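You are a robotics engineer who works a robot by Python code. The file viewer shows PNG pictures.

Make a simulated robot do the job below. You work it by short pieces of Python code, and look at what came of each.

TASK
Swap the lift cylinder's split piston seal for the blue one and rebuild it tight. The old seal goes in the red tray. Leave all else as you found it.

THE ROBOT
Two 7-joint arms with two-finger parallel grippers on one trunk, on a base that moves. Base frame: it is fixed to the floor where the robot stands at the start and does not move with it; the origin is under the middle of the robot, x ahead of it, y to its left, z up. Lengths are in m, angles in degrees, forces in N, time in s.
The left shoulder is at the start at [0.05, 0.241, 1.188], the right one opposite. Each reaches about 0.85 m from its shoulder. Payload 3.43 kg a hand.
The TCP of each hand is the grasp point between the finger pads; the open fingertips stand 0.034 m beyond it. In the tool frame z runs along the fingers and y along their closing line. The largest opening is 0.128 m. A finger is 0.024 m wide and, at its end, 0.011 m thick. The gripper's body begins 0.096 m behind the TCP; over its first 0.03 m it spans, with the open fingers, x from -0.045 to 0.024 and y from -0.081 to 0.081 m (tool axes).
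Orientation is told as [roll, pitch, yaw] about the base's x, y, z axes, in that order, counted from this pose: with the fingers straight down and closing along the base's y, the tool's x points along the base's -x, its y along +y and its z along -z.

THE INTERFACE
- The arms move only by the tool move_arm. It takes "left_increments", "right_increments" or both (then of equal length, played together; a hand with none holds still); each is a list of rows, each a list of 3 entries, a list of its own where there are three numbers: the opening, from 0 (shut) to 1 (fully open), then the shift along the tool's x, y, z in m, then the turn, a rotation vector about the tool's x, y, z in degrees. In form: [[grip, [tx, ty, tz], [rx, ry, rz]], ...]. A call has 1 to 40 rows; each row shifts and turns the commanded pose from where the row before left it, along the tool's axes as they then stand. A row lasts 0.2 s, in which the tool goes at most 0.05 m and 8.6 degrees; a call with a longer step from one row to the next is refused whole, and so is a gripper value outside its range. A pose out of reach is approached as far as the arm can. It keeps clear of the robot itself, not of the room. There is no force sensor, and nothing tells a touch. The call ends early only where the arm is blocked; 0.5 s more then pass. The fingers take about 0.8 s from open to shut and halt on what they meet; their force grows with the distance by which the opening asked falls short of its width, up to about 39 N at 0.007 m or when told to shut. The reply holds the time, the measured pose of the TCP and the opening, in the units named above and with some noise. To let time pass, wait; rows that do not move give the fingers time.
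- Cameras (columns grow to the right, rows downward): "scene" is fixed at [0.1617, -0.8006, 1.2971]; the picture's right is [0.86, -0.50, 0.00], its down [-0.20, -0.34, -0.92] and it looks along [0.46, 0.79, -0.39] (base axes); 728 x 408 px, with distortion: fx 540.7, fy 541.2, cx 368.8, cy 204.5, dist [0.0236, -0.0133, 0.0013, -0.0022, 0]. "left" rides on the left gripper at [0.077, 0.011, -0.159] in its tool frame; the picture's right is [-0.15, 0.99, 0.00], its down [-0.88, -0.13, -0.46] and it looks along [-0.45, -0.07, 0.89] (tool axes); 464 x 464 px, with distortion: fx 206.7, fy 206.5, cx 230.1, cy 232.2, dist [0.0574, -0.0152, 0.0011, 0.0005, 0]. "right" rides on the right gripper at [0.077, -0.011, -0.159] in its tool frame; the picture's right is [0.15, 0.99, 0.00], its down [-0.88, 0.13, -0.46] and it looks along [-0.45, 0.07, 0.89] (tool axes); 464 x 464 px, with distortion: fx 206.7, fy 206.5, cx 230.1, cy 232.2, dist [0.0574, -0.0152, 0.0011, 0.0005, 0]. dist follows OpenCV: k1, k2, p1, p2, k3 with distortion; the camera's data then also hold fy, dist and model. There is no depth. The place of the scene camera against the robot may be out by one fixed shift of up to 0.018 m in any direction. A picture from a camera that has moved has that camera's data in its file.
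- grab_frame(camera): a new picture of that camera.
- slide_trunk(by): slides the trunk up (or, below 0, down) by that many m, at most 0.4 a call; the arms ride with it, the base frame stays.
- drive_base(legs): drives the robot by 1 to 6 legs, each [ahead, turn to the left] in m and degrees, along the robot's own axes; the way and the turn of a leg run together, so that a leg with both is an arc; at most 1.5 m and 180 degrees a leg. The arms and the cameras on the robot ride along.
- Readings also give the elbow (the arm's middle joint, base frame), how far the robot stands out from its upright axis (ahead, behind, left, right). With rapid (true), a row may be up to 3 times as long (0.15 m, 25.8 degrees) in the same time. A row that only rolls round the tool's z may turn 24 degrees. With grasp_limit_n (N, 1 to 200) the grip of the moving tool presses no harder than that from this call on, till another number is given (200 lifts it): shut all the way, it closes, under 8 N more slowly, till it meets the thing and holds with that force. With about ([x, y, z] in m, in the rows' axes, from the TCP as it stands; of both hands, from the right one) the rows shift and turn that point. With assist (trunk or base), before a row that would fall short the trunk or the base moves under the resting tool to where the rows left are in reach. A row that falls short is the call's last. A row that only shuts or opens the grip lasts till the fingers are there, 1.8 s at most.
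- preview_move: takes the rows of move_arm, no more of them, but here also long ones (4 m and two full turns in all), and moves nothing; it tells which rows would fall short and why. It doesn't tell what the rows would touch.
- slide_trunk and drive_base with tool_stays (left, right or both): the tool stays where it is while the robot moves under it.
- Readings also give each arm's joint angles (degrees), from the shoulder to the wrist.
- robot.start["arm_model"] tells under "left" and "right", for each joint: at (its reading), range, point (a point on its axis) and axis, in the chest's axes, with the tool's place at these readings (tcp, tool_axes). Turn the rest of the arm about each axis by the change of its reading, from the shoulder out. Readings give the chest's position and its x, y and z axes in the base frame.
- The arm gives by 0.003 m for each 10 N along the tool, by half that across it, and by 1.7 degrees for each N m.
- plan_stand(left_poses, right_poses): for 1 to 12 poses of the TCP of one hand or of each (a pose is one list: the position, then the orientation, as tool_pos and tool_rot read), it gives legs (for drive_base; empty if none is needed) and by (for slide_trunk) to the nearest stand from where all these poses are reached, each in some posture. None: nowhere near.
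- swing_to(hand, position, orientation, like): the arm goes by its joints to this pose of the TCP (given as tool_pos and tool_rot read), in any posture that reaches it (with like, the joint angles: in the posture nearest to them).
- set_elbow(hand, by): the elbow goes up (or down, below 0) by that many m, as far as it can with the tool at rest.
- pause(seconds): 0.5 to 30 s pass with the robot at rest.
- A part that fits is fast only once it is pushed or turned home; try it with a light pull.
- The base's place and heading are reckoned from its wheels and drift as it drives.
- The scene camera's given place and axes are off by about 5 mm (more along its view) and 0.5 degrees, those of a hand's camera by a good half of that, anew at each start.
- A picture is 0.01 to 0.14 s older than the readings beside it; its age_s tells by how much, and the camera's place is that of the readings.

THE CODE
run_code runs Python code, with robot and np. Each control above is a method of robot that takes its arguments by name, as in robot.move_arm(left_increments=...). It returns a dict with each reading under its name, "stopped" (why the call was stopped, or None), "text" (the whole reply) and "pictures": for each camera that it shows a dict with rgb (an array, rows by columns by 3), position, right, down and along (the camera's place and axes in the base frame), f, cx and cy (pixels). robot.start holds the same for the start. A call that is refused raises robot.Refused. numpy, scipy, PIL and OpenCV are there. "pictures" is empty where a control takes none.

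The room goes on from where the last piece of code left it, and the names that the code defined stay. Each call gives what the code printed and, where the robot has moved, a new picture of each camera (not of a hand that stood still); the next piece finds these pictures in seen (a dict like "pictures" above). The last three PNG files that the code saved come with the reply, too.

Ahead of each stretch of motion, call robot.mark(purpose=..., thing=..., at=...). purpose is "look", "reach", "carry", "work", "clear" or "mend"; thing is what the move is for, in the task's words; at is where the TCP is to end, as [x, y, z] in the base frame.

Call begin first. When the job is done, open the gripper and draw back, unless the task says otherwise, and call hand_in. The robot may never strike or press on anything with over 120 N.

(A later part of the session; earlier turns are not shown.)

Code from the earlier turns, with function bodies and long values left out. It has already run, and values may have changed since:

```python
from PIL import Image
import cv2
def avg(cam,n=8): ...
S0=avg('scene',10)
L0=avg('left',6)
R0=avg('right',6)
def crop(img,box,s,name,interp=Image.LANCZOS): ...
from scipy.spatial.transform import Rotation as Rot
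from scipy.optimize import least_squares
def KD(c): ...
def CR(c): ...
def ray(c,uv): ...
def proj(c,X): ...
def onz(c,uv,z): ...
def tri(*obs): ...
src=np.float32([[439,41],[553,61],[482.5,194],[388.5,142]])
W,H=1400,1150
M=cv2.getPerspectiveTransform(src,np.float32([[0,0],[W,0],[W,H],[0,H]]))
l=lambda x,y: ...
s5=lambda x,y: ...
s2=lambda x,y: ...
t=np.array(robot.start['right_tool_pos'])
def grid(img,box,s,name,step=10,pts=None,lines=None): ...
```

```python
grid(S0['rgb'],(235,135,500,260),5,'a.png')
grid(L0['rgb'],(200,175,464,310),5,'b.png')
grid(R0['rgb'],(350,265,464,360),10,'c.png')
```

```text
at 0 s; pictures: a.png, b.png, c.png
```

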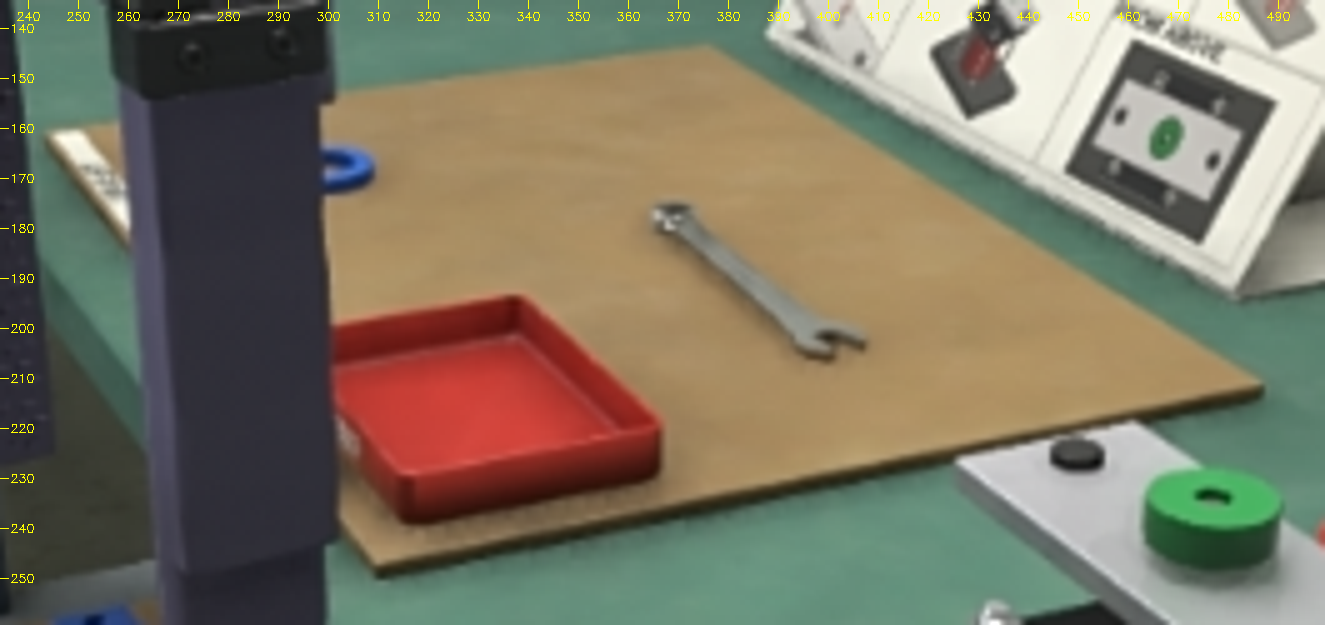

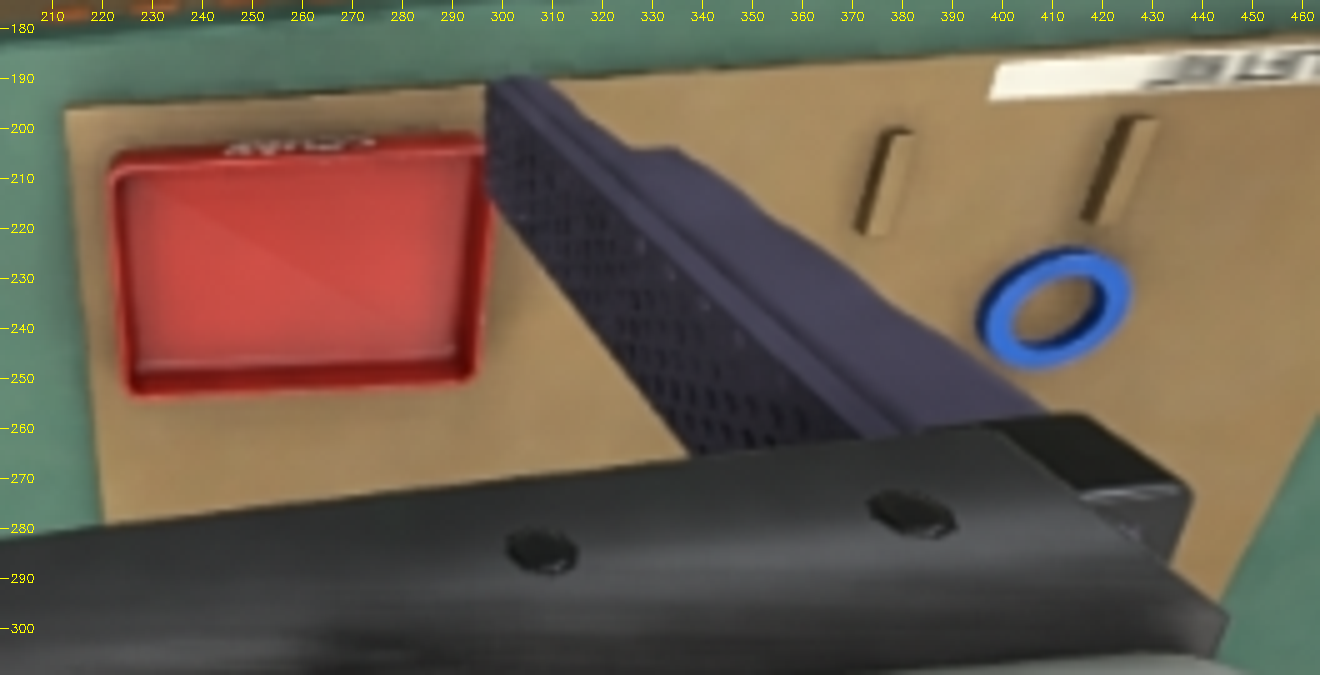

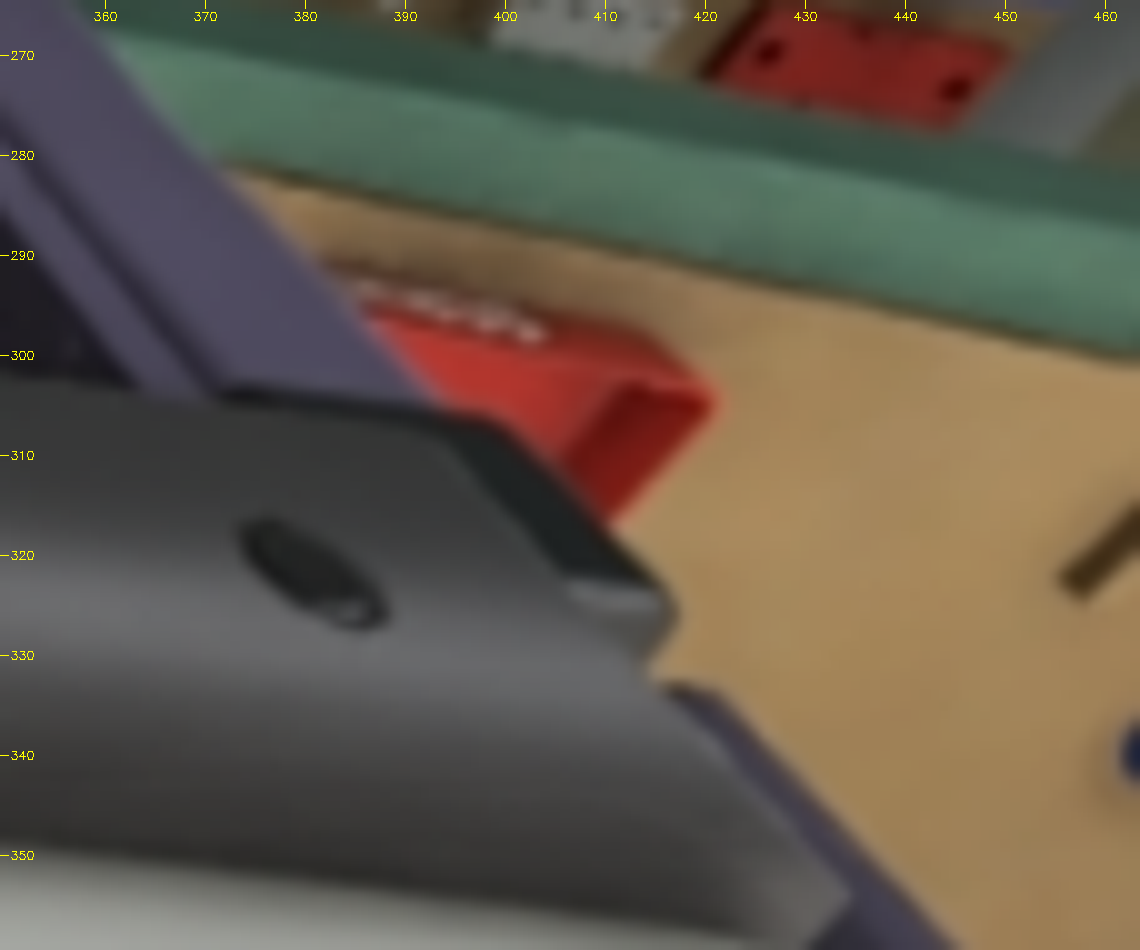

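```python
rs=[robot.grab_frame(camera='right') for _ in range(8)]
print(rs[0].keys()); print(rs[0]['text'])
print(np.array([r['pictures']['right']['position'] for r in rs]))
print(np.array([r['pictures']['right']['along'] for r in rs]))
if 'right_tool_pos' in rs[0]: print(np.array([list(r['right_tool_pos'])+list(r['right_tool_rot'])+[r['right_grip_width']] for r in rs]))
```

```text
dict_keys(['stopped', 'text', 'taken', 'pictures'])
taken
[[ 0.2055 -0.3979  1.2469]
 [ 0.2055 -0.3979  1.2469]
 [ 0.2055 -0.3979  1.2469]
 [ 0.2055 -0.3979  1.2469]
 [ 0.2055 -0.3979  1.2469]
 [ 0.2055 -0.3979  1.2469]
 [ 0.2055 -0.3979  1.2469]
 [ 0.2055 -0.3979  1.2469]]
[[ 0.4502  0.0667 -0.8904]
 [ 0.4502  0.0667 -0.8904]
 [ 0.4502  0.0667 -0.8904]
 [ 0.4502  0.0667 -0.8904]
 [ 0.4502  0.0667 -0.8904]
 [ 0.4502  0.0667 -0.8904]
 [ 0.4502  0.0667 -0.8904]
 [ 0.4502  0.0667 -0.8904]]
at 0 s; pictures: none, as the robot has not moved
```

```python
print(np.std(rs[0]['pictures']['right']['rgb'].astype(float)-rs[1]['pictures']['right']['rgb']))
def adj(c,p):
    # p: shift in camera axes (m), rotation in camera axes (rad)
    d=dict(c); R=CR(c); u,_,vt=np.linalg.svd(R); R=u@vt
    d['position']=np.array(c['position'])+R.T@p[:3]
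    R2=Rot.from_rotvec(p[3:6]).as_matrix()@R
    d['right'],d['down'],d['along']=R2; return d
def Z(o,s): return lambda x,y:(o[0]+x/s-.5,o[1]+y/s-.5)
zs=Z((390,210),7); zl=Z((0,215),10); zr=Z((160,245),10); zs2=Z((235,135),5); zl2=Z((200,175),5)
G0=dict(cx=.55,cy=-.385,yaw=-.07,zt=.86,a=.085,b=.06,zb=.874,h=.045,zh0=.95,zh1=.96,l=.07,w=.025,zp0=.985,zp1=.993,pyaw=0,s=.055,zs=.996,zk=1.008,r=.034,mx=.47,my=-.07,mz=.864,sx=.6,sy=.29,sz=.872)
def W3(g,x,y,z,dy=0):
    c,s=np.cos(g['yaw']+dy),np.sin(g['yaw']+dy); return np.array([g['cx']+c*x-s*y,g['cy']+s*x+c*y,z])
B=lambda i,j,k:(lambda g:W3(g,i*g['b'],j*g['a'],g['zb'] if k else g['zt']))
Hd=lambda i,j,k:(lambda g:W3(g,i*g['h'],j*g['h'],g['zh1'] if k else g['zh0']))
Pl=lambda i,j,k:(lambda g:W3(g,i*g['w'],j*g['l'],g['zp1'] if k else g['zp0'],g['pyaw']))
St=lambda j:(lambda g:W3(g,0,j*g['s'],g['zs'],g['pyaw']))
Rd=lambda i,j:(lambda g:W3(g,i*g['r'],j*g['r'],g['zb']))
Fx=lambda p:(lambda g:np.array(p))
tR=np.array([0.2827,-0.3869,1.0872])
OBS=[]
def add(cam,c,lst,sig=.5):
    for f,uv in lst: OBS.append((cam,c,f,np.array(uv,float),sig))
add('scene',S0,[(B(-1,1,1),zs(65,672)),(B(-1,1,0),zs(65,732)),(B(-1,-1,1),zs(580,1225)),(B(-1,-1,0),zs(578,1298)),(B(1,-1,1),zs(1127,1031)),(B(1,-1,0),zs(1117,1101)),
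 (Hd(-1,1,1),zs(231,372)),(Hd(-1,1,0),zs(229,426)),(Hd(-1,-1,1),zs(520,624)),(Hd(-1,-1,0),zs(518,686)),(Hd(1,-1,1),zs(973,499)),(Hd(1,-1,0),zs(966,557)),
 (Pl(-1,1,1),zs(251,119)),(Pl(1,1,1),zs(503,63)),(Pl(-1,-1,1),zs(731,484)),(Pl(-1,-1,0),zs(729,532)),(Pl(1,-1,1),zs(1019,405)),(St(1),zs(423,106)),(St(-1),zs(822,384)),
 (lambda g:W3(g,0,0,g['zk']),zs(614,170)),(Rd(-1,1),zs(287,773)),(Rd(-1,-1),zs(506,1005)),(Rd(1,-1),zs(843,890)),
 (lambda g:np.array([g['mx'],g['my'],g['mz']]),zs2(380,569))])
add('scene',S0,[(lambda g:np.array([g['sx'],g['sy'],g['sz']]),zs2(335,163))],1.5)
add('scene',S0,[(Fx(tR+[-.012,.064,-.034]),(222.5,229.8)),(Fx(tR+[.012,.064,-.034]),(245.3,225))],1.5)
add('scene',S0,[(Fx(tR+[-.012,-.075,-.034]),(274.5,297)),(Fx(tR+[.012,-.075,-.034]),(301,290))],2.5)
add('left',L0,[(B(-1,1,1),zl(955,141)),(B(-1,1,0),zl(999,111)),(B(-1,-1,1),zl(47,196)),(B(-1,-1,0),zl(110,162)),(Hd(-1,1,1),zl(408,448)),(Hd(-1,1,0),zl(463,411)),(Pl(-1,1,1),zl(448,679)),(Pl(-1,1,0),zl(490,640)),(St(1),zl(415,836)),
 (lambda g:np.array([g['mx'],g['my'],g['mz']]),zl2(65,110)),(lambda g:np.array([g['sx'],g['sy'],g['sz']]),zl2(1059,310))])
add('right',R0,[(B(-1,-1,1),zr(214,198)),(B(-1,-1,0),zr(219,160)),(B(-1,1,1),zr(951,337)),(B(-1,1,0),zr(949,296))])
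CAL={k:np.zeros(6) for k in('scene','left','right')}
def fit(G0,OBS,verbose=True,pri=None):
    ks=list(G0); x0=np.r_[[G0[k] for k in ks],CAL['scene'],CAL['left'],CAL['right']]; n=len(ks)
    def un(x): return dict(zip(ks,x[:n])),dict(scene=x[n:n+6],left=x[n+6:n+12],right=x[n+12:])
    def res(x):
        g,cal=un(x); r=[]; cache={}
        for cam,c,f,uv,sig in OBS:
            if id(c) not in cache: cache[id(c)]=adj(c,cal[cam])
            r+=list((proj(cache[id(c)],f(g))[0]-uv)/sig)
        r+=list(cal['scene'][:3]/.012)+list(cal['scene'][3:]/.007)
        for k in('left','right'): r+=list(cal[k][:3]/.002)+list(cal[k][3:]/.004)
        r+=list((x[:n]-x0[:n])/.1)
        if pri: r+=pri(g)
        return np.array(r)
    s=least_squares(res,x0,x_scale=.001); g,cal=un(s.x); sd=np.sqrt(np.diag(np.linalg.inv(s.jac.T@s.jac)))
    if verbose:
        print({k:(round(g[k],4),round(sd[i],4)) for i,k in enumerate(ks)}); print(cal); print(np.round(s.fun[:2*len(OBS)],1))
    return g,cal
G,CAL=fit(G0,OBS)
Sc=adj(S0,CAL['scene']); Lc=adj(L0,CAL['left'])
for n,uv in dict(spanRing=zs2(672,213),spanOpen=zs2(832,340),matFR=zs2(1263,386),matFL=zs2(708,45),matNL=zs2(45,133),cardR=zs2(1238,297),cardL=zs2(765,35)).items(): print(n,onz(Sc,uv,G['mz']))
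```

```text
1.5350442079534237
{'cx': (np.float64(0.5458), np.float64(0.0018)), 'cy': (np.float64(-0.3836), np.float64(0.0018)), 'yaw': (np.float64(-0.0831), np.float64(0.0039)), 'zt': (np.float64(0.8603), np.float64(0.002)), 'a': (np.float64(0.0844), np.float64(0.0005)), 'b': (np.float64(0.0544), np.float64(0.0004)), 'zb': (np.float64(0.8746), np.float64(0.0019)), 'h': (np.float64(0.0446), np.float64(0.0003)), 'zh0': (np.float64(0.9458), np.float64(0.0015)), 'zh1': (np.float64(0.9568), np.float64(0.0015)), 'l': (np.float64(0.0701), np.float64(0.0006)), 'w': (np.float64(0.027), np.float64(0.0004)), 'zp0': (np.float64(0.9834), np.float64(0.0014)), 'zp1': (np.float64(0.9916), np.float64(0.0014)), 'pyaw': (np.float64(-0.001), np.float64(0.0043)), 's': (np.float64(0.0558), np.float64(0.0006)), 'zs': (np.float64(0.9946), np.float64(0.0014)), 'zk': (np.float64(1.0066), np.float64(0.0015)), 'r': (np.float64(0.0352), np.float64(0.0004)), 'mx': (np.float64(0.4719), np.float64(0.0018)), 'my': (np.float64(-0.065), np.float64(0.0021)), 'mz': (np.float64(0.8628), np.float64(0.0024)), 'sx': (np.float64(0.6097), np.float64(0.0056)), 'sy': (np.float64(0.3031), np.float64(0.0079)), 'sz': (np.float64(0.8683), np.float64(0.0069))}
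{'scene': array([ 0.0007,  0.0161, -0.0037,  0.0001,  0.0065, -0.0009]), 'left': array([-0.0005,  0.0007, -0.0008,  0.0021, -0.0004, -0.0033]), 'right': array([ 0.0014, -0.0011, -0.    , -0.002 , -0.0027,  0.0004])}
[ 0.4 -1.3  0.  -0.6  0.5  0.1 -0.8  0.1  0.1 -0.5 -0.1 -0.6  0.2 -0.   0.1  0.2  0.5  0.6 -0.2 -0.1  0.1 -0.2 -0.  -0.4  0.1 -0.3  0.2  0.3  0.6  0.  -0.2
 -0.1  0.1  0.4  0.1 -0.1 -0.4  0.2 -0.4 -0.  -0.3  1.7 -0.4 -0.2 -0.1  0.8  0.2 -0.1 -1.4  0.8 -0.4  0.2  0.4 -0.2 -0.7  0.3  0.2 -0.3  0.2  0.2 -0.  -0.3
 -0.7  0.1  1.1  0.  -0.3  0.1  0.1 -0.5 -0.6 -0.3  0.1 -0.1  0.3  0.6  0.  -0.2 -0.   0.5 -0.9 -0.1  0.9 -0.   0.7 -0.2 -0.3  0. ]
spanRing [0.727  0.1832 0.8628]
spanOpen [0.7089 0.0234 0.8628]
matFR [ 0.8271 -0.0983  0.8628]
matFL [0.8745 0.4005 0.8628]
matNL [0.5191 0.4362 0.8628]
cardR [ 0.8796 -0.0232  0.8628]
cardL [0.9109 0.401  0.8628]
at 0 s; pictures: none, as the robot has not moved
```

```python
R0m=np.diag([-1.,1,-1])
def RT(roll=0,pitch=0,yaw=0): return Rot.from_euler('xyz',[roll,pitch,yaw],degrees=True).as_matrix()@R0m
def EU(R): return Rot.from_matrix(R@R0m).as_euler('xyz',degrees=True)
def orth(R): u,_,vt=np.linalg.svd(R); return u@vt
CT={h:(np.array([0.0773,s*0.011,-0.1593]),orth(np.array([[-s*.1458,.9893,0],[-.8809,-s*.1297,-.4552],[-.4503,-s*.0667,.8903]]))) for h,s in(('left',1),('right',-1))}
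def campose(h,c):
    R=orth(CR(c)).T@CT[h][1]; return np.array(c['position'])-R@CT[h][0],R
def pose(h): return campose(h,robot.grab_frame(camera=h)['pictures'][h])
for h in('left','right'):
    p,R=pose(h); print(h,p,EU(R))
robot.mark(purpose='reach',thing='lift cylinder',at=[0.524,-0.333,1.075])
r=robot.drive_base(legs=[[0,-30],[0.18,0]])
print(r['text'])
for h in('left','right'):
    p,R=pose(h); print(h,p,EU(R))
```

```text
left [ 0.439  -0.0266  1.0731] [-0.0107 -0.0128 -0.007 ]
right [ 0.2828 -0.3869  1.0876] [ 0.0162  0.0098 -0.0081]
time: 2.8
left_tool_pos: [0.5286, -0.3272, 1.0739]
left_tool_rot: [0.0, 0.3, -29.3]
left_grip_width: 0.1281
left_joint angles: [109.2, 6.6, -92.4, 81.3, -71.0, 92.8, -105.2]
left_elbow: [0.5823, -0.0333, 1.289]
right_tool_pos: [0.2155, -0.5647, 1.0859]
right_tool_rot: [0.0, 0.2, -29.3]
right_grip_width: 0.1282
right_joint angles: [52.8, 91.1, -23.3, 127.3, -70.4, 112.7, -139.5]
right_elbow: [-0.0569, -0.5974, 1.2008]
trunk travel left (down, up): [-0.359, 0.042]
robot x, y, heading: [0.1573, -0.0846, -29.2]
stands out: [0.487, 0.28, 0.313, 0.614]
chest position: [0.1582, -0.0876, 1.1872]
chest axes: [[0.8721, -0.4894, -0.0027], [0.4894, 0.8721, 0.0], [0.0023, -0.0013, 1.0]]
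left [ 0.5279 -0.3259  1.0718] [ -0.0265   0.3484 -29.2948]
right [ 0.2162 -0.5642  1.087 ] [  0.0894   0.1753 -29.403 ]
at 3 s; pictures: scene, right, left
```

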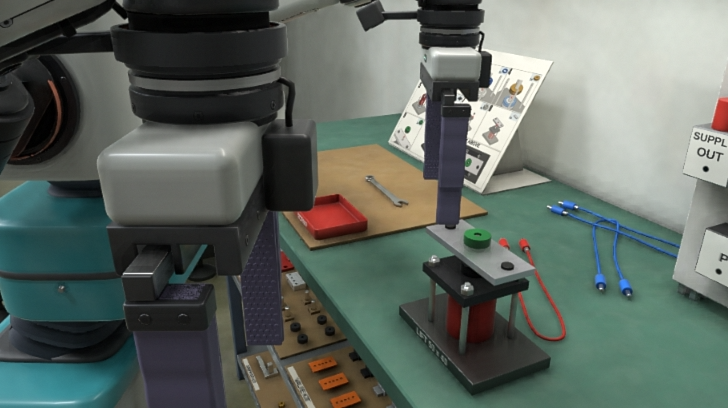

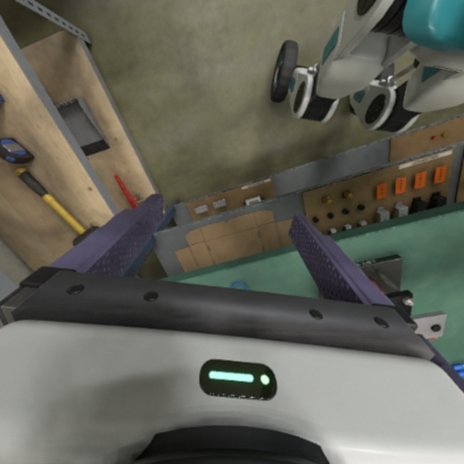

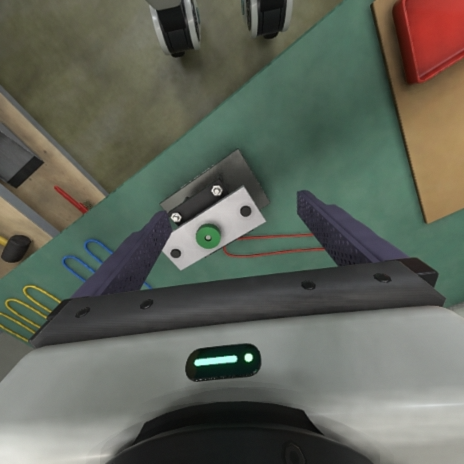

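```python
for h in('left','right'):
    p,R=pose(h); print(h,p,EU(R))
L1=avg('left',6); S1=avg('scene',4); R1=avg('right',4)
def circ(c,r,n=40): a=np.linspace(0,2*np.pi,n); return np.c_[c[0]+r*np.cos(a),c[1]+r*np.sin(a),np.full(n,c[2])]
def seg(pts,n=6):
    pts=np.array(pts); return np.vstack([np.linspace(pts[i],pts[i+1],n) for i in range(len(pts)-1)])
sq=[(-1,-1),(-1,1),(1,1),(1,-1),(-1,-1)]
def model(g):
    return [seg([F(i,j,1)(g) for i,j in sq]) for F in(B,Hd,Pl)]+[circ(W3(g,0,0,g['zk']),.017)]
def over(cam,c,box,s,name,curves,step=10):
    cc=adj(c,CAL[cam]); return grid(c['rgb'],box,s,name,step,lines=[proj(cc,L) for L in curves])
over('left',L1,(150,140,280,280),9,'a.png',model(G))
grid(L1['rgb'],(150,140,280,280),9,'b.png')
grid(R1['rgb'],(340,245,464,350),9,'c.png')
```

```text
left [ 0.5279 -0.3259  1.0718] [ -0.0265   0.3484 -29.2948]
right [ 0.2162 -0.5642  1.087 ] [  0.0894   0.1753 -29.403 ]
at 3 s; pictures: a.png, b.png, c.png
```

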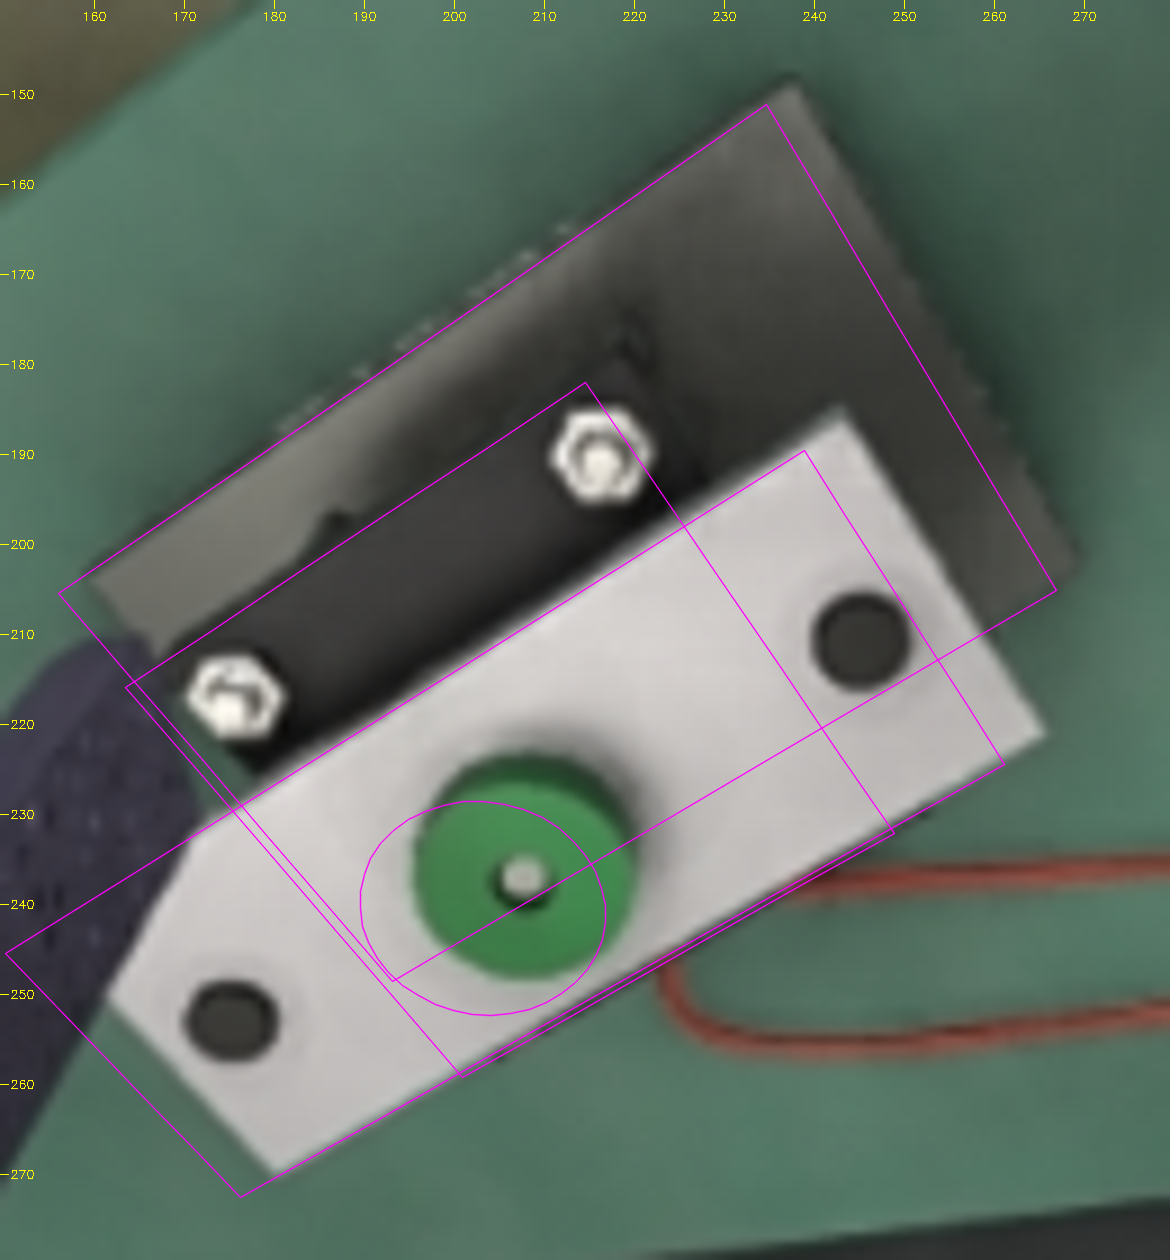

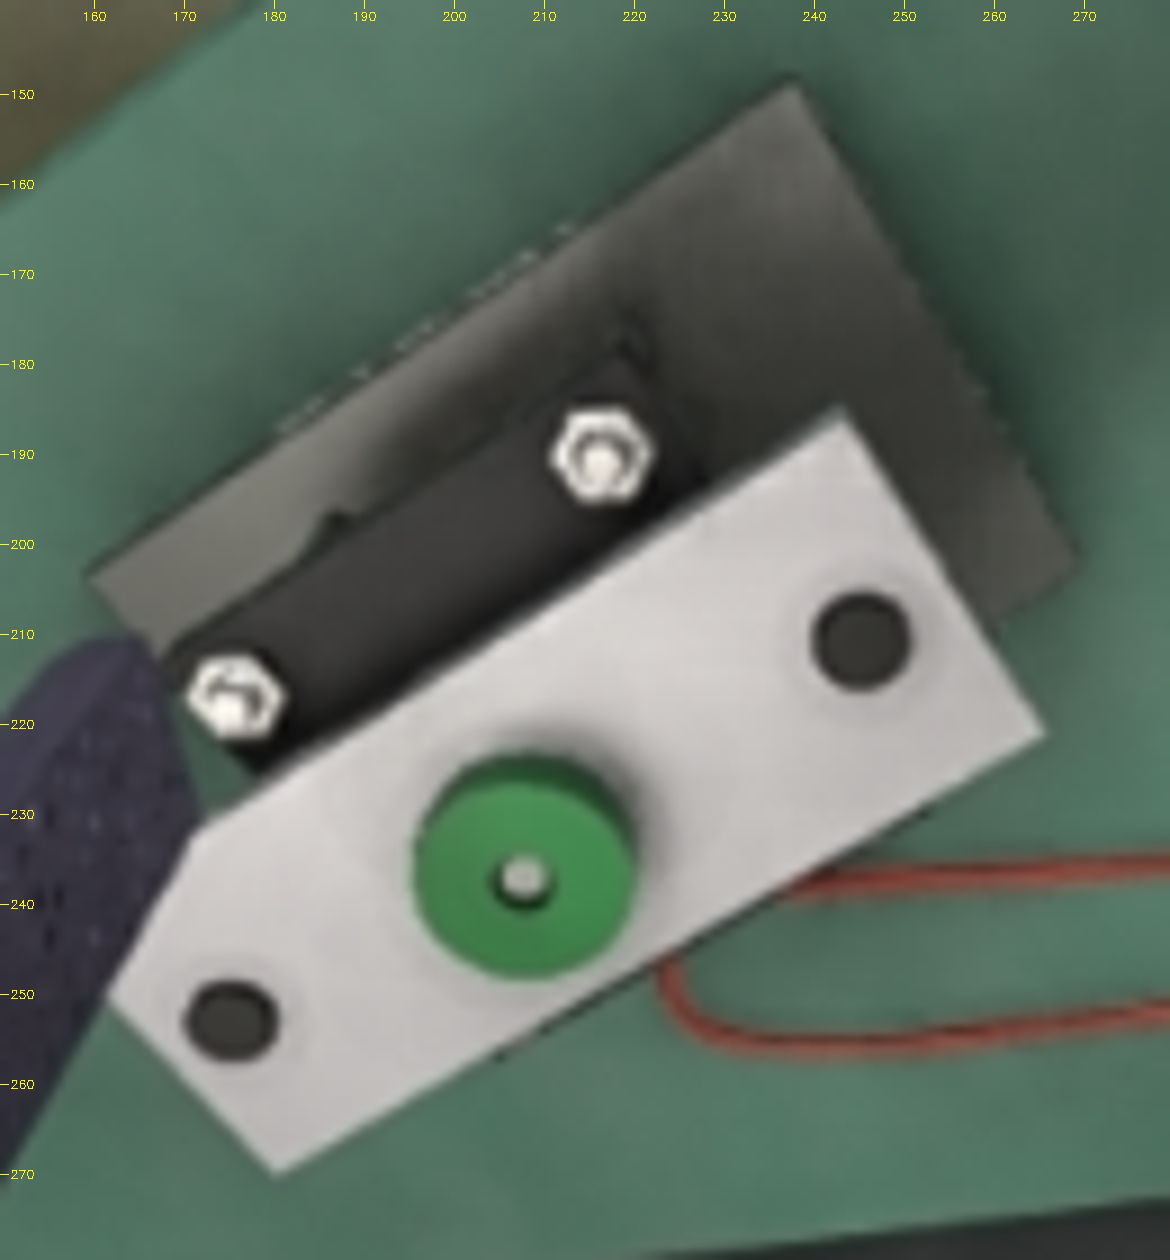

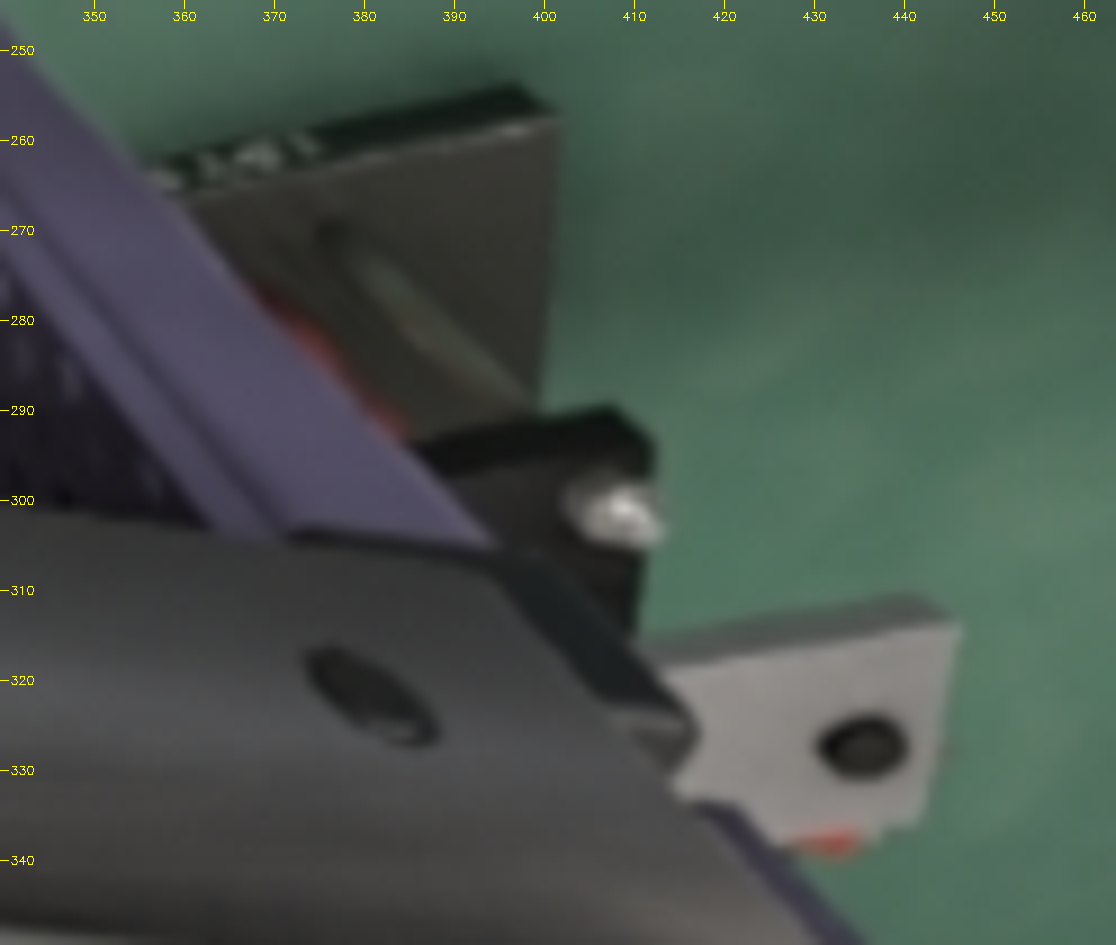

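```python
def old(f):
    def F(g):
        p=f(g); c,s=np.cos(g['dth']),np.sin(g['dth']); q=p[:2]-[.546,-.384]
        return np.array([.546+c*q[0]-s*q[1]+g['dx'],-.384+s*q[0]+c*q[1]+g['dy'],p[2]])
    return F
OBS0=OBS; OBS=[]
for i,(cam,c,f,uv,sig) in enumerate(OBS0):
    OBS.append((cam,c,f if 25<=i<=28 else old(f),uv,sig))
zl=Z((150,140),9); zr=Z((340,245),9)
Nt=lambda i,j:(lambda g:W3(g,i*g['r'],j*g['r'],g['zn']))
add('left',L1,[(B(-1,1,1),zl(793,82)),(B(-1,-1,1),zl(88,578)),(B(1,1,1),zl(1085,563)),(Pl(-1,1,1),zl(843,417)),(Pl(1,1,1),zl(1046,734)),(Pl(1,-1,1),zl(276,1175)),(St(1),zl(862,643)),(St(-1),zl(230,1023)),(lambda g:W3(g,0,0,g['zk']),zl(524,881)),(Nt(-1,1),zl(602,456)),(Nt(-1,-1),zl(235,698))],.35)
add('right',R1,[(B(-1,1,1),zr(560,120)),(B(-1,1,0),zr(520,84)),(Hd(-1,1,1),zr(657,445)),(Hd(-1,1,0),zr(612,403)),(Pl(-1,1,1),zr(963,625)),(St(1),zr(867,749))],.7)
add('scene',S0,[(old(Nt(-1,1)),zs(309,350)),(old(Nt(-1,-1)),zs(541,545))],.7)
G1=dict(G,dx=0,dy=0,dth=0,zn=.964)
G1,CAL=fit(G1,OBS,pri=lambda g:[g['dth']/.02,g['dx']/.01,g['dy']/.01])
def tipc(h,c,w=.128):
    p,R=campose(h,c); return [p+R@[x,y,.034] for x in(-.012,.012) for y in(-w/2,w/2)]
grid(L1['rgb'],(140,175,330,250),7,'a.png',pts=proj(adj(L1,CAL['left']),tipc('left',L1)))
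grid(S1['rgb'],(400,140,500,240),9,'b.png',pts=proj(adj(S0,CAL['scene']),[old(Fx(p))(G1) for p in tipc('left',L1)]))
```

```text
{'cx': (np.float64(0.5462), np.float64(0.0019)), 'cy': (np.float64(-0.3768), np.float64(0.0014)), 'yaw': (np.float64(-0.0775), np.float64(0.0039)), 'zt': (np.float64(0.8607), np.float64(0.0018)), 'a': (np.float64(0.0842), np.float64(0.0005)), 'b': (np.float64(0.0542), np.float64(0.0004)), 'zb': (np.float64(0.8749), np.float64(0.0018)), 'h': (np.float64(0.0444), np.float64(0.0003)), 'zh0': (np.float64(0.9461), np.float64(0.0014)), 'zh1': (np.float64(0.9571), np.float64(0.0014)), 'l': (np.float64(0.07), np.float64(0.0004)), 'w': (np.float64(0.027), np.float64(0.0003)), 'zp0': (np.float64(0.9837), np.float64(0.0013)), 'zp1': (np.float64(0.9918), np.float64(0.0012)), 'pyaw': (np.float64(-0.0031), np.float64(0.003)), 's': (np.float64(0.0558), np.float64(0.0004)), 'zs': (np.float64(0.9947), np.float64(0.0013)), 'zk': (np.float64(1.0065), np.float64(0.0013)), 'r': (np.float64(0.035), np.float64(0.0003)), 'mx': (np.float64(0.4712), np.float64(0.0024)), 'my': (np.float64(-0.0584), np.float64(0.0026)), 'mz': (np.float64(0.8627), np.float64(0.0022)), 'sx': (np.float64(0.6083), np.float64(0.0057)), 'sy': (np.float64(0.3123), np.float64(0.0074)), 'sz': (np.float64(0.8674), np.float64(0.0064)), 'dx': (np.float64(-0.0012), np.float64(0.0009)), 'dy': (np.float64(-0.0073), np.float64(0.0012)), 'dth': (np.float64(-0.007), np.float64(0.0039)), 'zn': (np.float64(0.964), np.float64(0.0014))}
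{'scene': array([-0.0003,  0.0162, -0.0026,  0.0003,  0.005 , -0.0016]), 'left': array([-0.0005,  0.0015, -0.0016,  0.0013,  0.0001, -0.0058]), 'right': array([ 0.0012, -0.0017,  0.0009, -0.0019, -0.0012,  0.0053])}
[ 0.6 -1.2  0.2 -0.5  0.7  0.3 -0.6  0.1 -0.1 -0.3 -0.3 -0.5  0.2 -0.1  0.2  0.2  0.5  0.4 -0.2 -0.1  0.1 -0.4 -0.  -0.5  0.1 -0.6  0.4  0.   0.5 -0.  -0.3
 -0.2  0.1  0.4  0.1 -0.2 -0.3  0.4 -0.4  0.2 -0.   2.  -0.3 -0.2 -0.4  0.9  0.1 -0.1 -1.3  0.7 -0.5  0.2  0.3 -0.2 -0.6  0.3  0.3 -0.3 -0.2  0.2 -0.5 -0.2
 -0.4  0.3  1.3  0.3 -0.5 -0.1 -0.1 -0.6 -0.5 -0.6  0.1 -0.3  0.5  0.1  0.  -0.2 -0.   0.4 -0.8 -0.2  1.  -0.2  0.6  0.6 -0.3  0.8  0.2 -0.8 -0.5  0.1 -0.3
  0.9  0.6  0.1 -0.2 -0.1  0.3  0.1 -0.1  0.2  0.4  0.4 -0.2  0.4 -0.1 -0.5 -0.  -0.   0.6 -0.5 -0.2 -0.1 -0.2 -0.8 -0.1 -0.4 -0.3 -0.2  0.2  0.4 -0.2 -0.1
 -0.1 -0.2]
at 3 s; pictures: a.png, b.png
```

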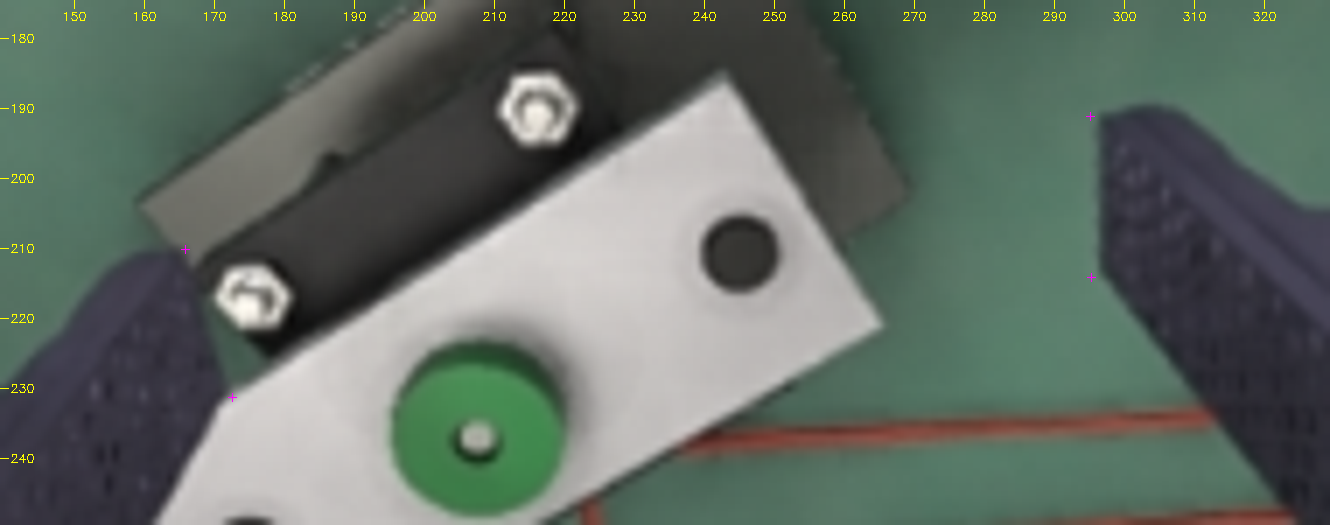

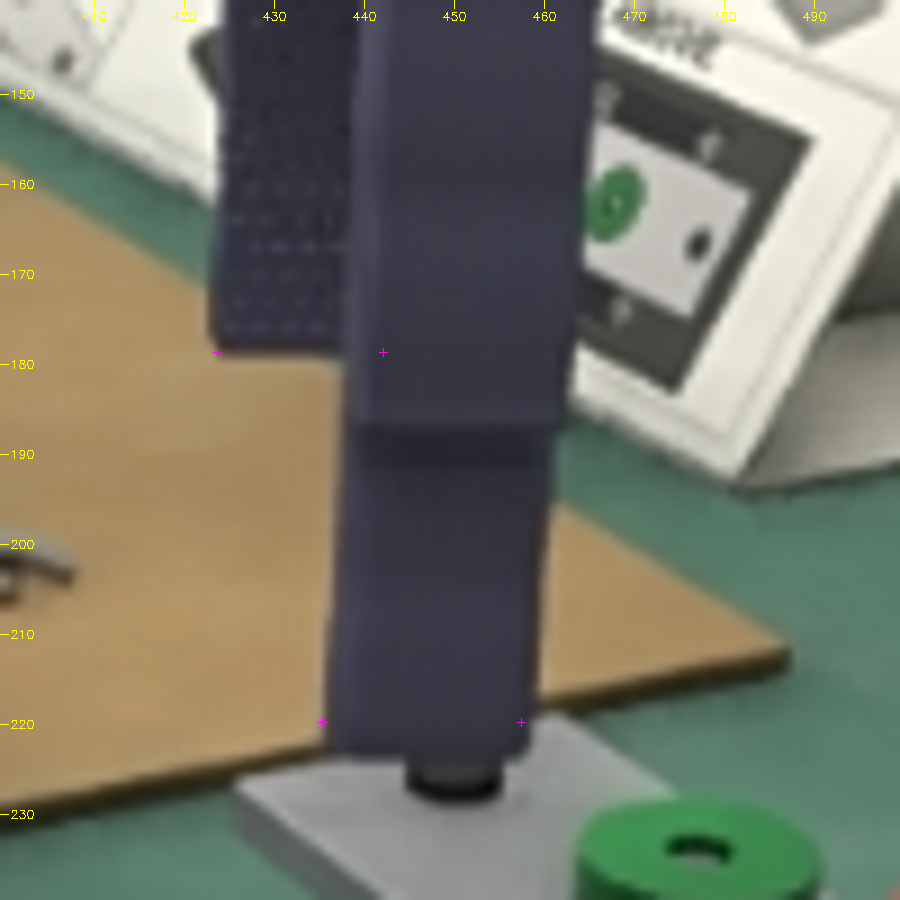

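```python
def scene_fix(g,cal):
    c=adj(S0,cal['scene']); Rz=Rot.from_rotvec([0,0,-g['dth']]).as_matrix(); o=np.array([.546,-.384,0])
    return dict(position=Rz@(c['position']-o-[g['dx'],g['dy'],0])+o,right=Rz@c['right'],down=Rz@c['down'],along=Rz@c['along'])
SCP=scene_fix(G1,CAL); G=G1
def cam(name,n=4):
    c=avg(name,n)
    if name=='scene': c.update(SCP); return c
    d=adj(c,CAL[name]); d['raw']=c; d['tool']=campose(name,c); return d
CMD={}; GR={'left':1.,'right':1.}; LAST={}
def sync(h):
    p,R=pose(h); e=EU(R)
    if h in CMD: e=e+360*np.round((CMD[h][3:]-e)/360)
    CMD[h]=np.r_[p,e]
def meas(h):
    p,R=pose(h); e=EU(R); e=e+360*np.round((CMD[h][3:]-e)/360); return np.r_[p,e]
sync('left'); sync('right')
def gw(w): return float(np.clip(w/.128,0,1))
def torows(q0,Q):
    rows=[]; p,R=q0[:3],RT(*q0[3:6])
    for q in Q:
        R2=RT(*q[3:6]); rows.append([float(np.clip(q[6],0,1)),[float(v) for v in R.T@(q[:3]-p)],[float(v) for v in Rot.from_matrix(R.T@R2).as_rotvec(degrees=True)]]); p,R=q[:3],R2
    return rows
def plan(h,wps,sm=1.0):
    # wps: (pos, euler or yaw or None, width or None, step)
    q=np.r_[CMD[h],GR[h]]; T=[0];Q=[q]
    for w in wps:
        p,e,g,st=(list(w)+[None,None,None])[:4]; n=q.copy(); st=st or .045
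        if p is not None: n[:3]=p
        if e is not None: n[3:6]=[0,0,e] if np.isscalar(e) else e
        if g is not None: n[6]=gw(g)
        es=np.linspace(q[3:6],n[3:6],11); ang=10*max(Rot.from_matrix(RT(*es[i]).T@RT(*es[i+1])).magnitude() for i in range(10))*180/np.pi
        T.append(T[-1]+max(np.linalg.norm(n[:3]-q[:3])/st,ang/8.3,abs(n[6]-q[6])/.25,.05)); Q.append(n); q=n
    T=np.array(T);Q=np.array(Q); tot=T[-1]+sm; N=int(np.ceil(tot-1e-6)); out=[]
    for t in np.linspace(0,tot,N+1)[1:]:
        ts=t-np.linspace(0,sm,11); out.append([np.interp(ts,T,Q[:,k]).mean() for k in range(7)])
    return np.array(out)
def rep(h,r):
    m=meas(h); print(h,'at',m,'err mm/deg',np.round((m-CMD[h])*[1e3,1e3,1e3,1,1,1],1),'w',r[h+'_grip_width'],'j',r[h+'_joint angles'],'t',r['time'],('STOPPED '+str(r['stopped'])) if r['stopped'] else '')
def run(quiet=False,**kw):
    Qs={h:kw.pop(h) for h in('left','right') if h in kw}; N=max(len(Q) for Q in Qs.values())
    Qs={h:np.vstack([Q]+[Q[-1:]]*(N-len(Q))) for h,Q in Qs.items()}
    for i in range(0,N,40):
        r=robot.move_arm(**{h+'_increments':torows(CMD[h],Q[i:i+40]) for h,Q in Qs.items()},**kw); LAST['r']=r
        for h,Q in Qs.items(): e=Q[i:i+40][-1]; CMD[h]=e[:6].copy(); GR[h]=e[6]
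        if r['stopped']:
            print(r['text'])
            for h in Qs: rep(h,r); sync(h)
            raise RuntimeError('stopped: '+str(r['stopped']))
    if not quiet:
        for h in Qs: rep(h,r)
    return r
def go(h,wps,sm=1.0,**kw): return run(**{h:plan(h,wps,sm)},**kw)
def grip(h,w,**kw):
    r=robot.move_arm(**{h+'_increments':[[gw(w),[0,0,0],[0,0,0]]]},**kw); GR[h]=gw(w); LAST['r']=r; rep(h,r); return r[h+'_grip_width']
def prev(h,Q):
    r=robot.preview_move(**{h+'_increments':torows(CMD[h],Q)}); print(r['text'])
def rolls(h,d,step=24,dz=0.):
    n=int(np.ceil(abs(d)/step-1e-9)); q=np.r_[CMD[h],GR[h]]; return np.array([q+np.array([0,0,dz,0,0,d,0])*(i+1)/n for i in range(n)])
C=np.array([G['cx'],G['cy']]); YAW=np.degrees(G['yaw'])
Q=plan('left',[([*C,1.062],-70,.05),([*C,1.028],-85,.05,.02)])
print(Q)
q=Q[-1]; Q2=np.array([q+[0,0,0,0,0,23*(i+1),0] for i in range(15)])
prev('left',np.vstack([Q,Q2]))
```

```text
[[  0.5297  -0.3308   1.0709  -0.024    0.3152 -33.1727   0.9419]
 [  0.5333  -0.3407   1.069   -0.0188   0.247  -41.1461   0.8226]
 [  0.5369  -0.3507   1.067   -0.0136   0.1785 -49.1466   0.7028]
 [  0.5405  -0.3607   1.0651  -0.0084   0.11   -57.1471   0.583 ]
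 [  0.544   -0.3707   1.0632  -0.0032   0.0415 -65.1476   0.4633]
 [  0.5462  -0.3767   1.0546  -0.0001   0.0009 -73.1483   0.3922]
 [  0.5462  -0.3768   1.0368   0.       0.     -81.122    0.3906]
 [  0.5462  -0.3768   1.028    0.       0.     -85.       0.3906]]
every row is in reach
at 3 s; pictures: scene
```

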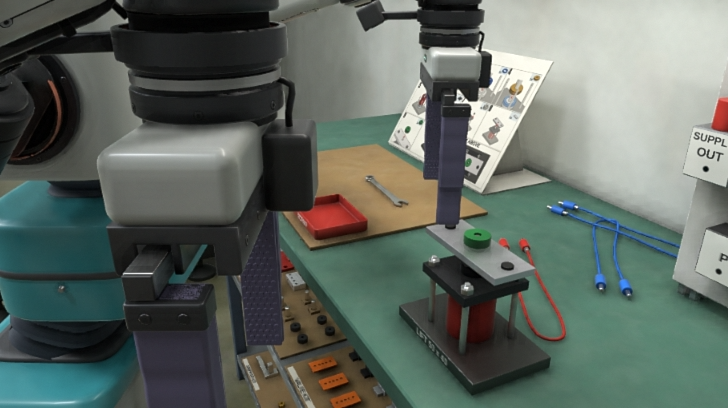

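```python
robot.mark(purpose='reach',thing='green knob',at=[*C,1.029])
go('left',[([*C,1.062],-70,.05),([*C,1.029],-80,.05,.02)])
L2=cam('left'); S2=cam('scene')
def show(c,X,half,s,name,curves=None,pts=None,step=10):
    u=proj(c,X)[0]; hx,hy=(half,half) if np.isscalar(half) else half
    H,W=c['rgb'].shape[:2]
    box=(max(0,int(u[0])-hx),max(0,int(u[1])-hy),min(W,int(u[0])+hx),min(H,int(u[1])+hy)); print(name,'box',box,'s',s)
    grid(c['rgb'],box,s,name,step,lines=None if curves is None else [proj(c,L) for L in curves],pts=None if pts is None else proj(c,pts)); return Z(box[:2],s)
show(L2,[*C,1.0],80,6,'a.png',model(G)); show(S2,[*C,1.0],70,6,'b.png')
```

```text
left at [  0.5434  -0.3764   1.0321   0.4979  -0.1208 -80.1712] err mm/deg [-2.8  0.3  3.1  0.5 -0.1 -0.2] w 0.0504 j [101.7, -2.3, -91.7, 66.6, -78.9, 92.7, -161.8] t 4.8 
a.png box (153, 133, 313, 293) s 6
b.png box (406, 168, 546, 308) s 6
at 5 s; pictures: scene, left, a.png, b.png
```

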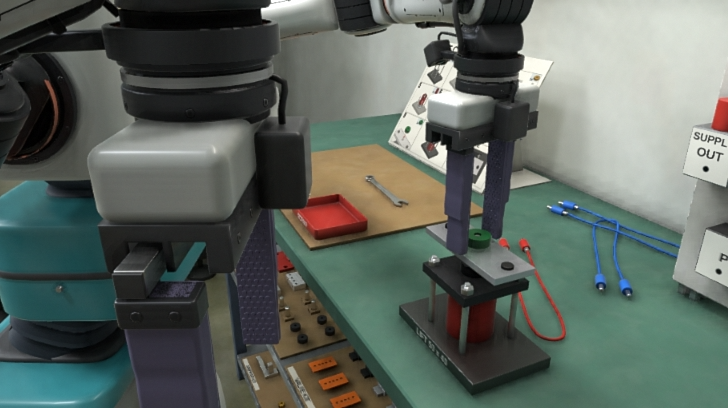

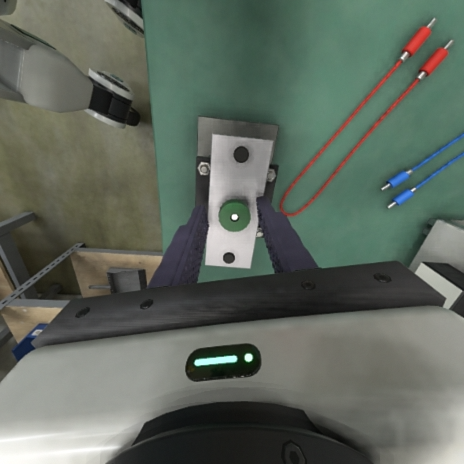

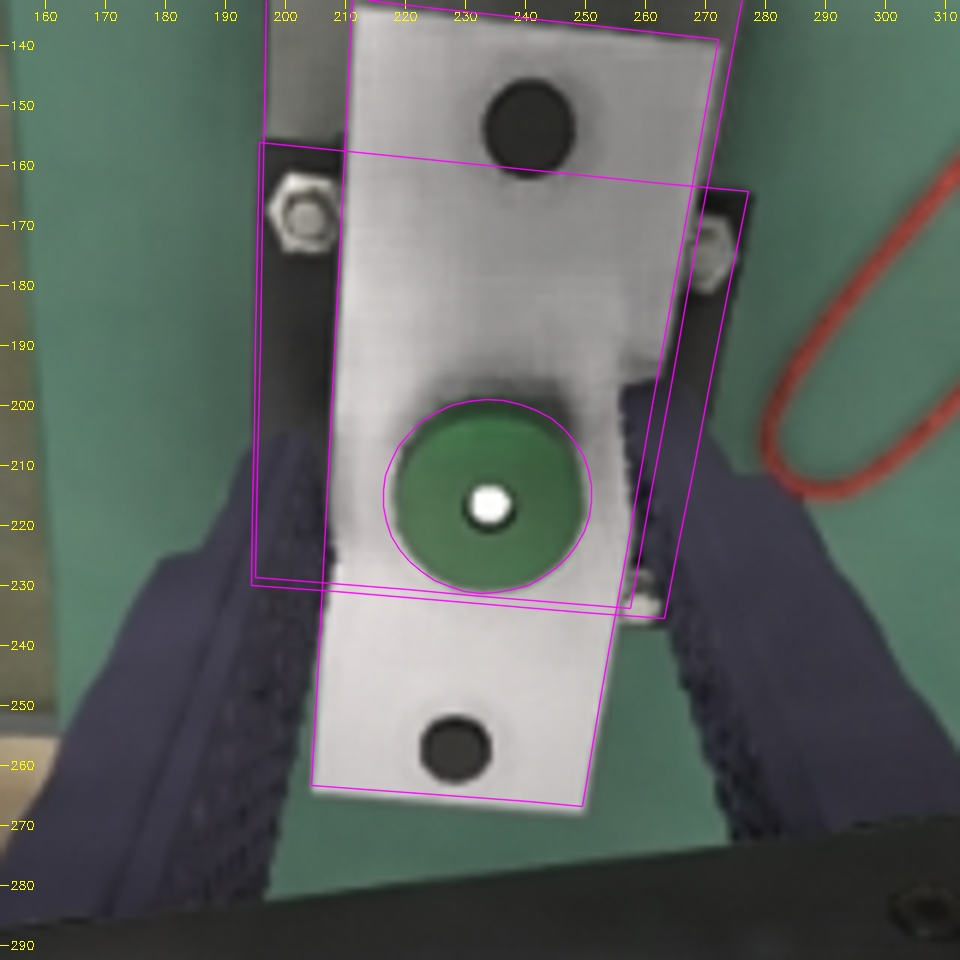

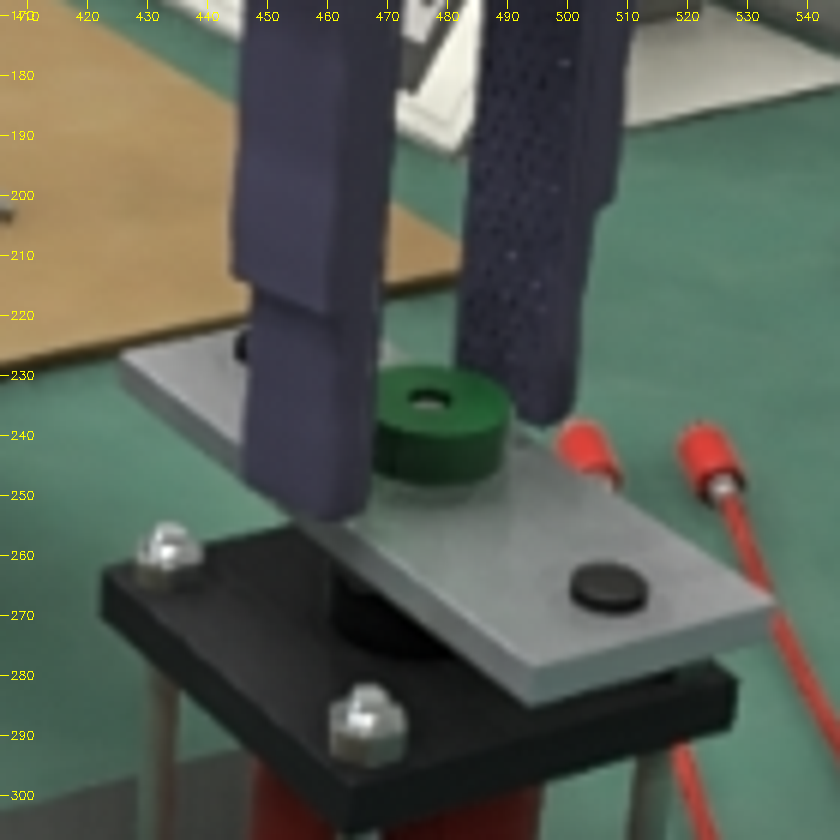

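```python
zl=show(L2,[*C,1.0],(50,85),7,'a.png')
```

```text
a.png box (183, 128, 283, 298) s 7
at 5 s; pictures: a.png
```

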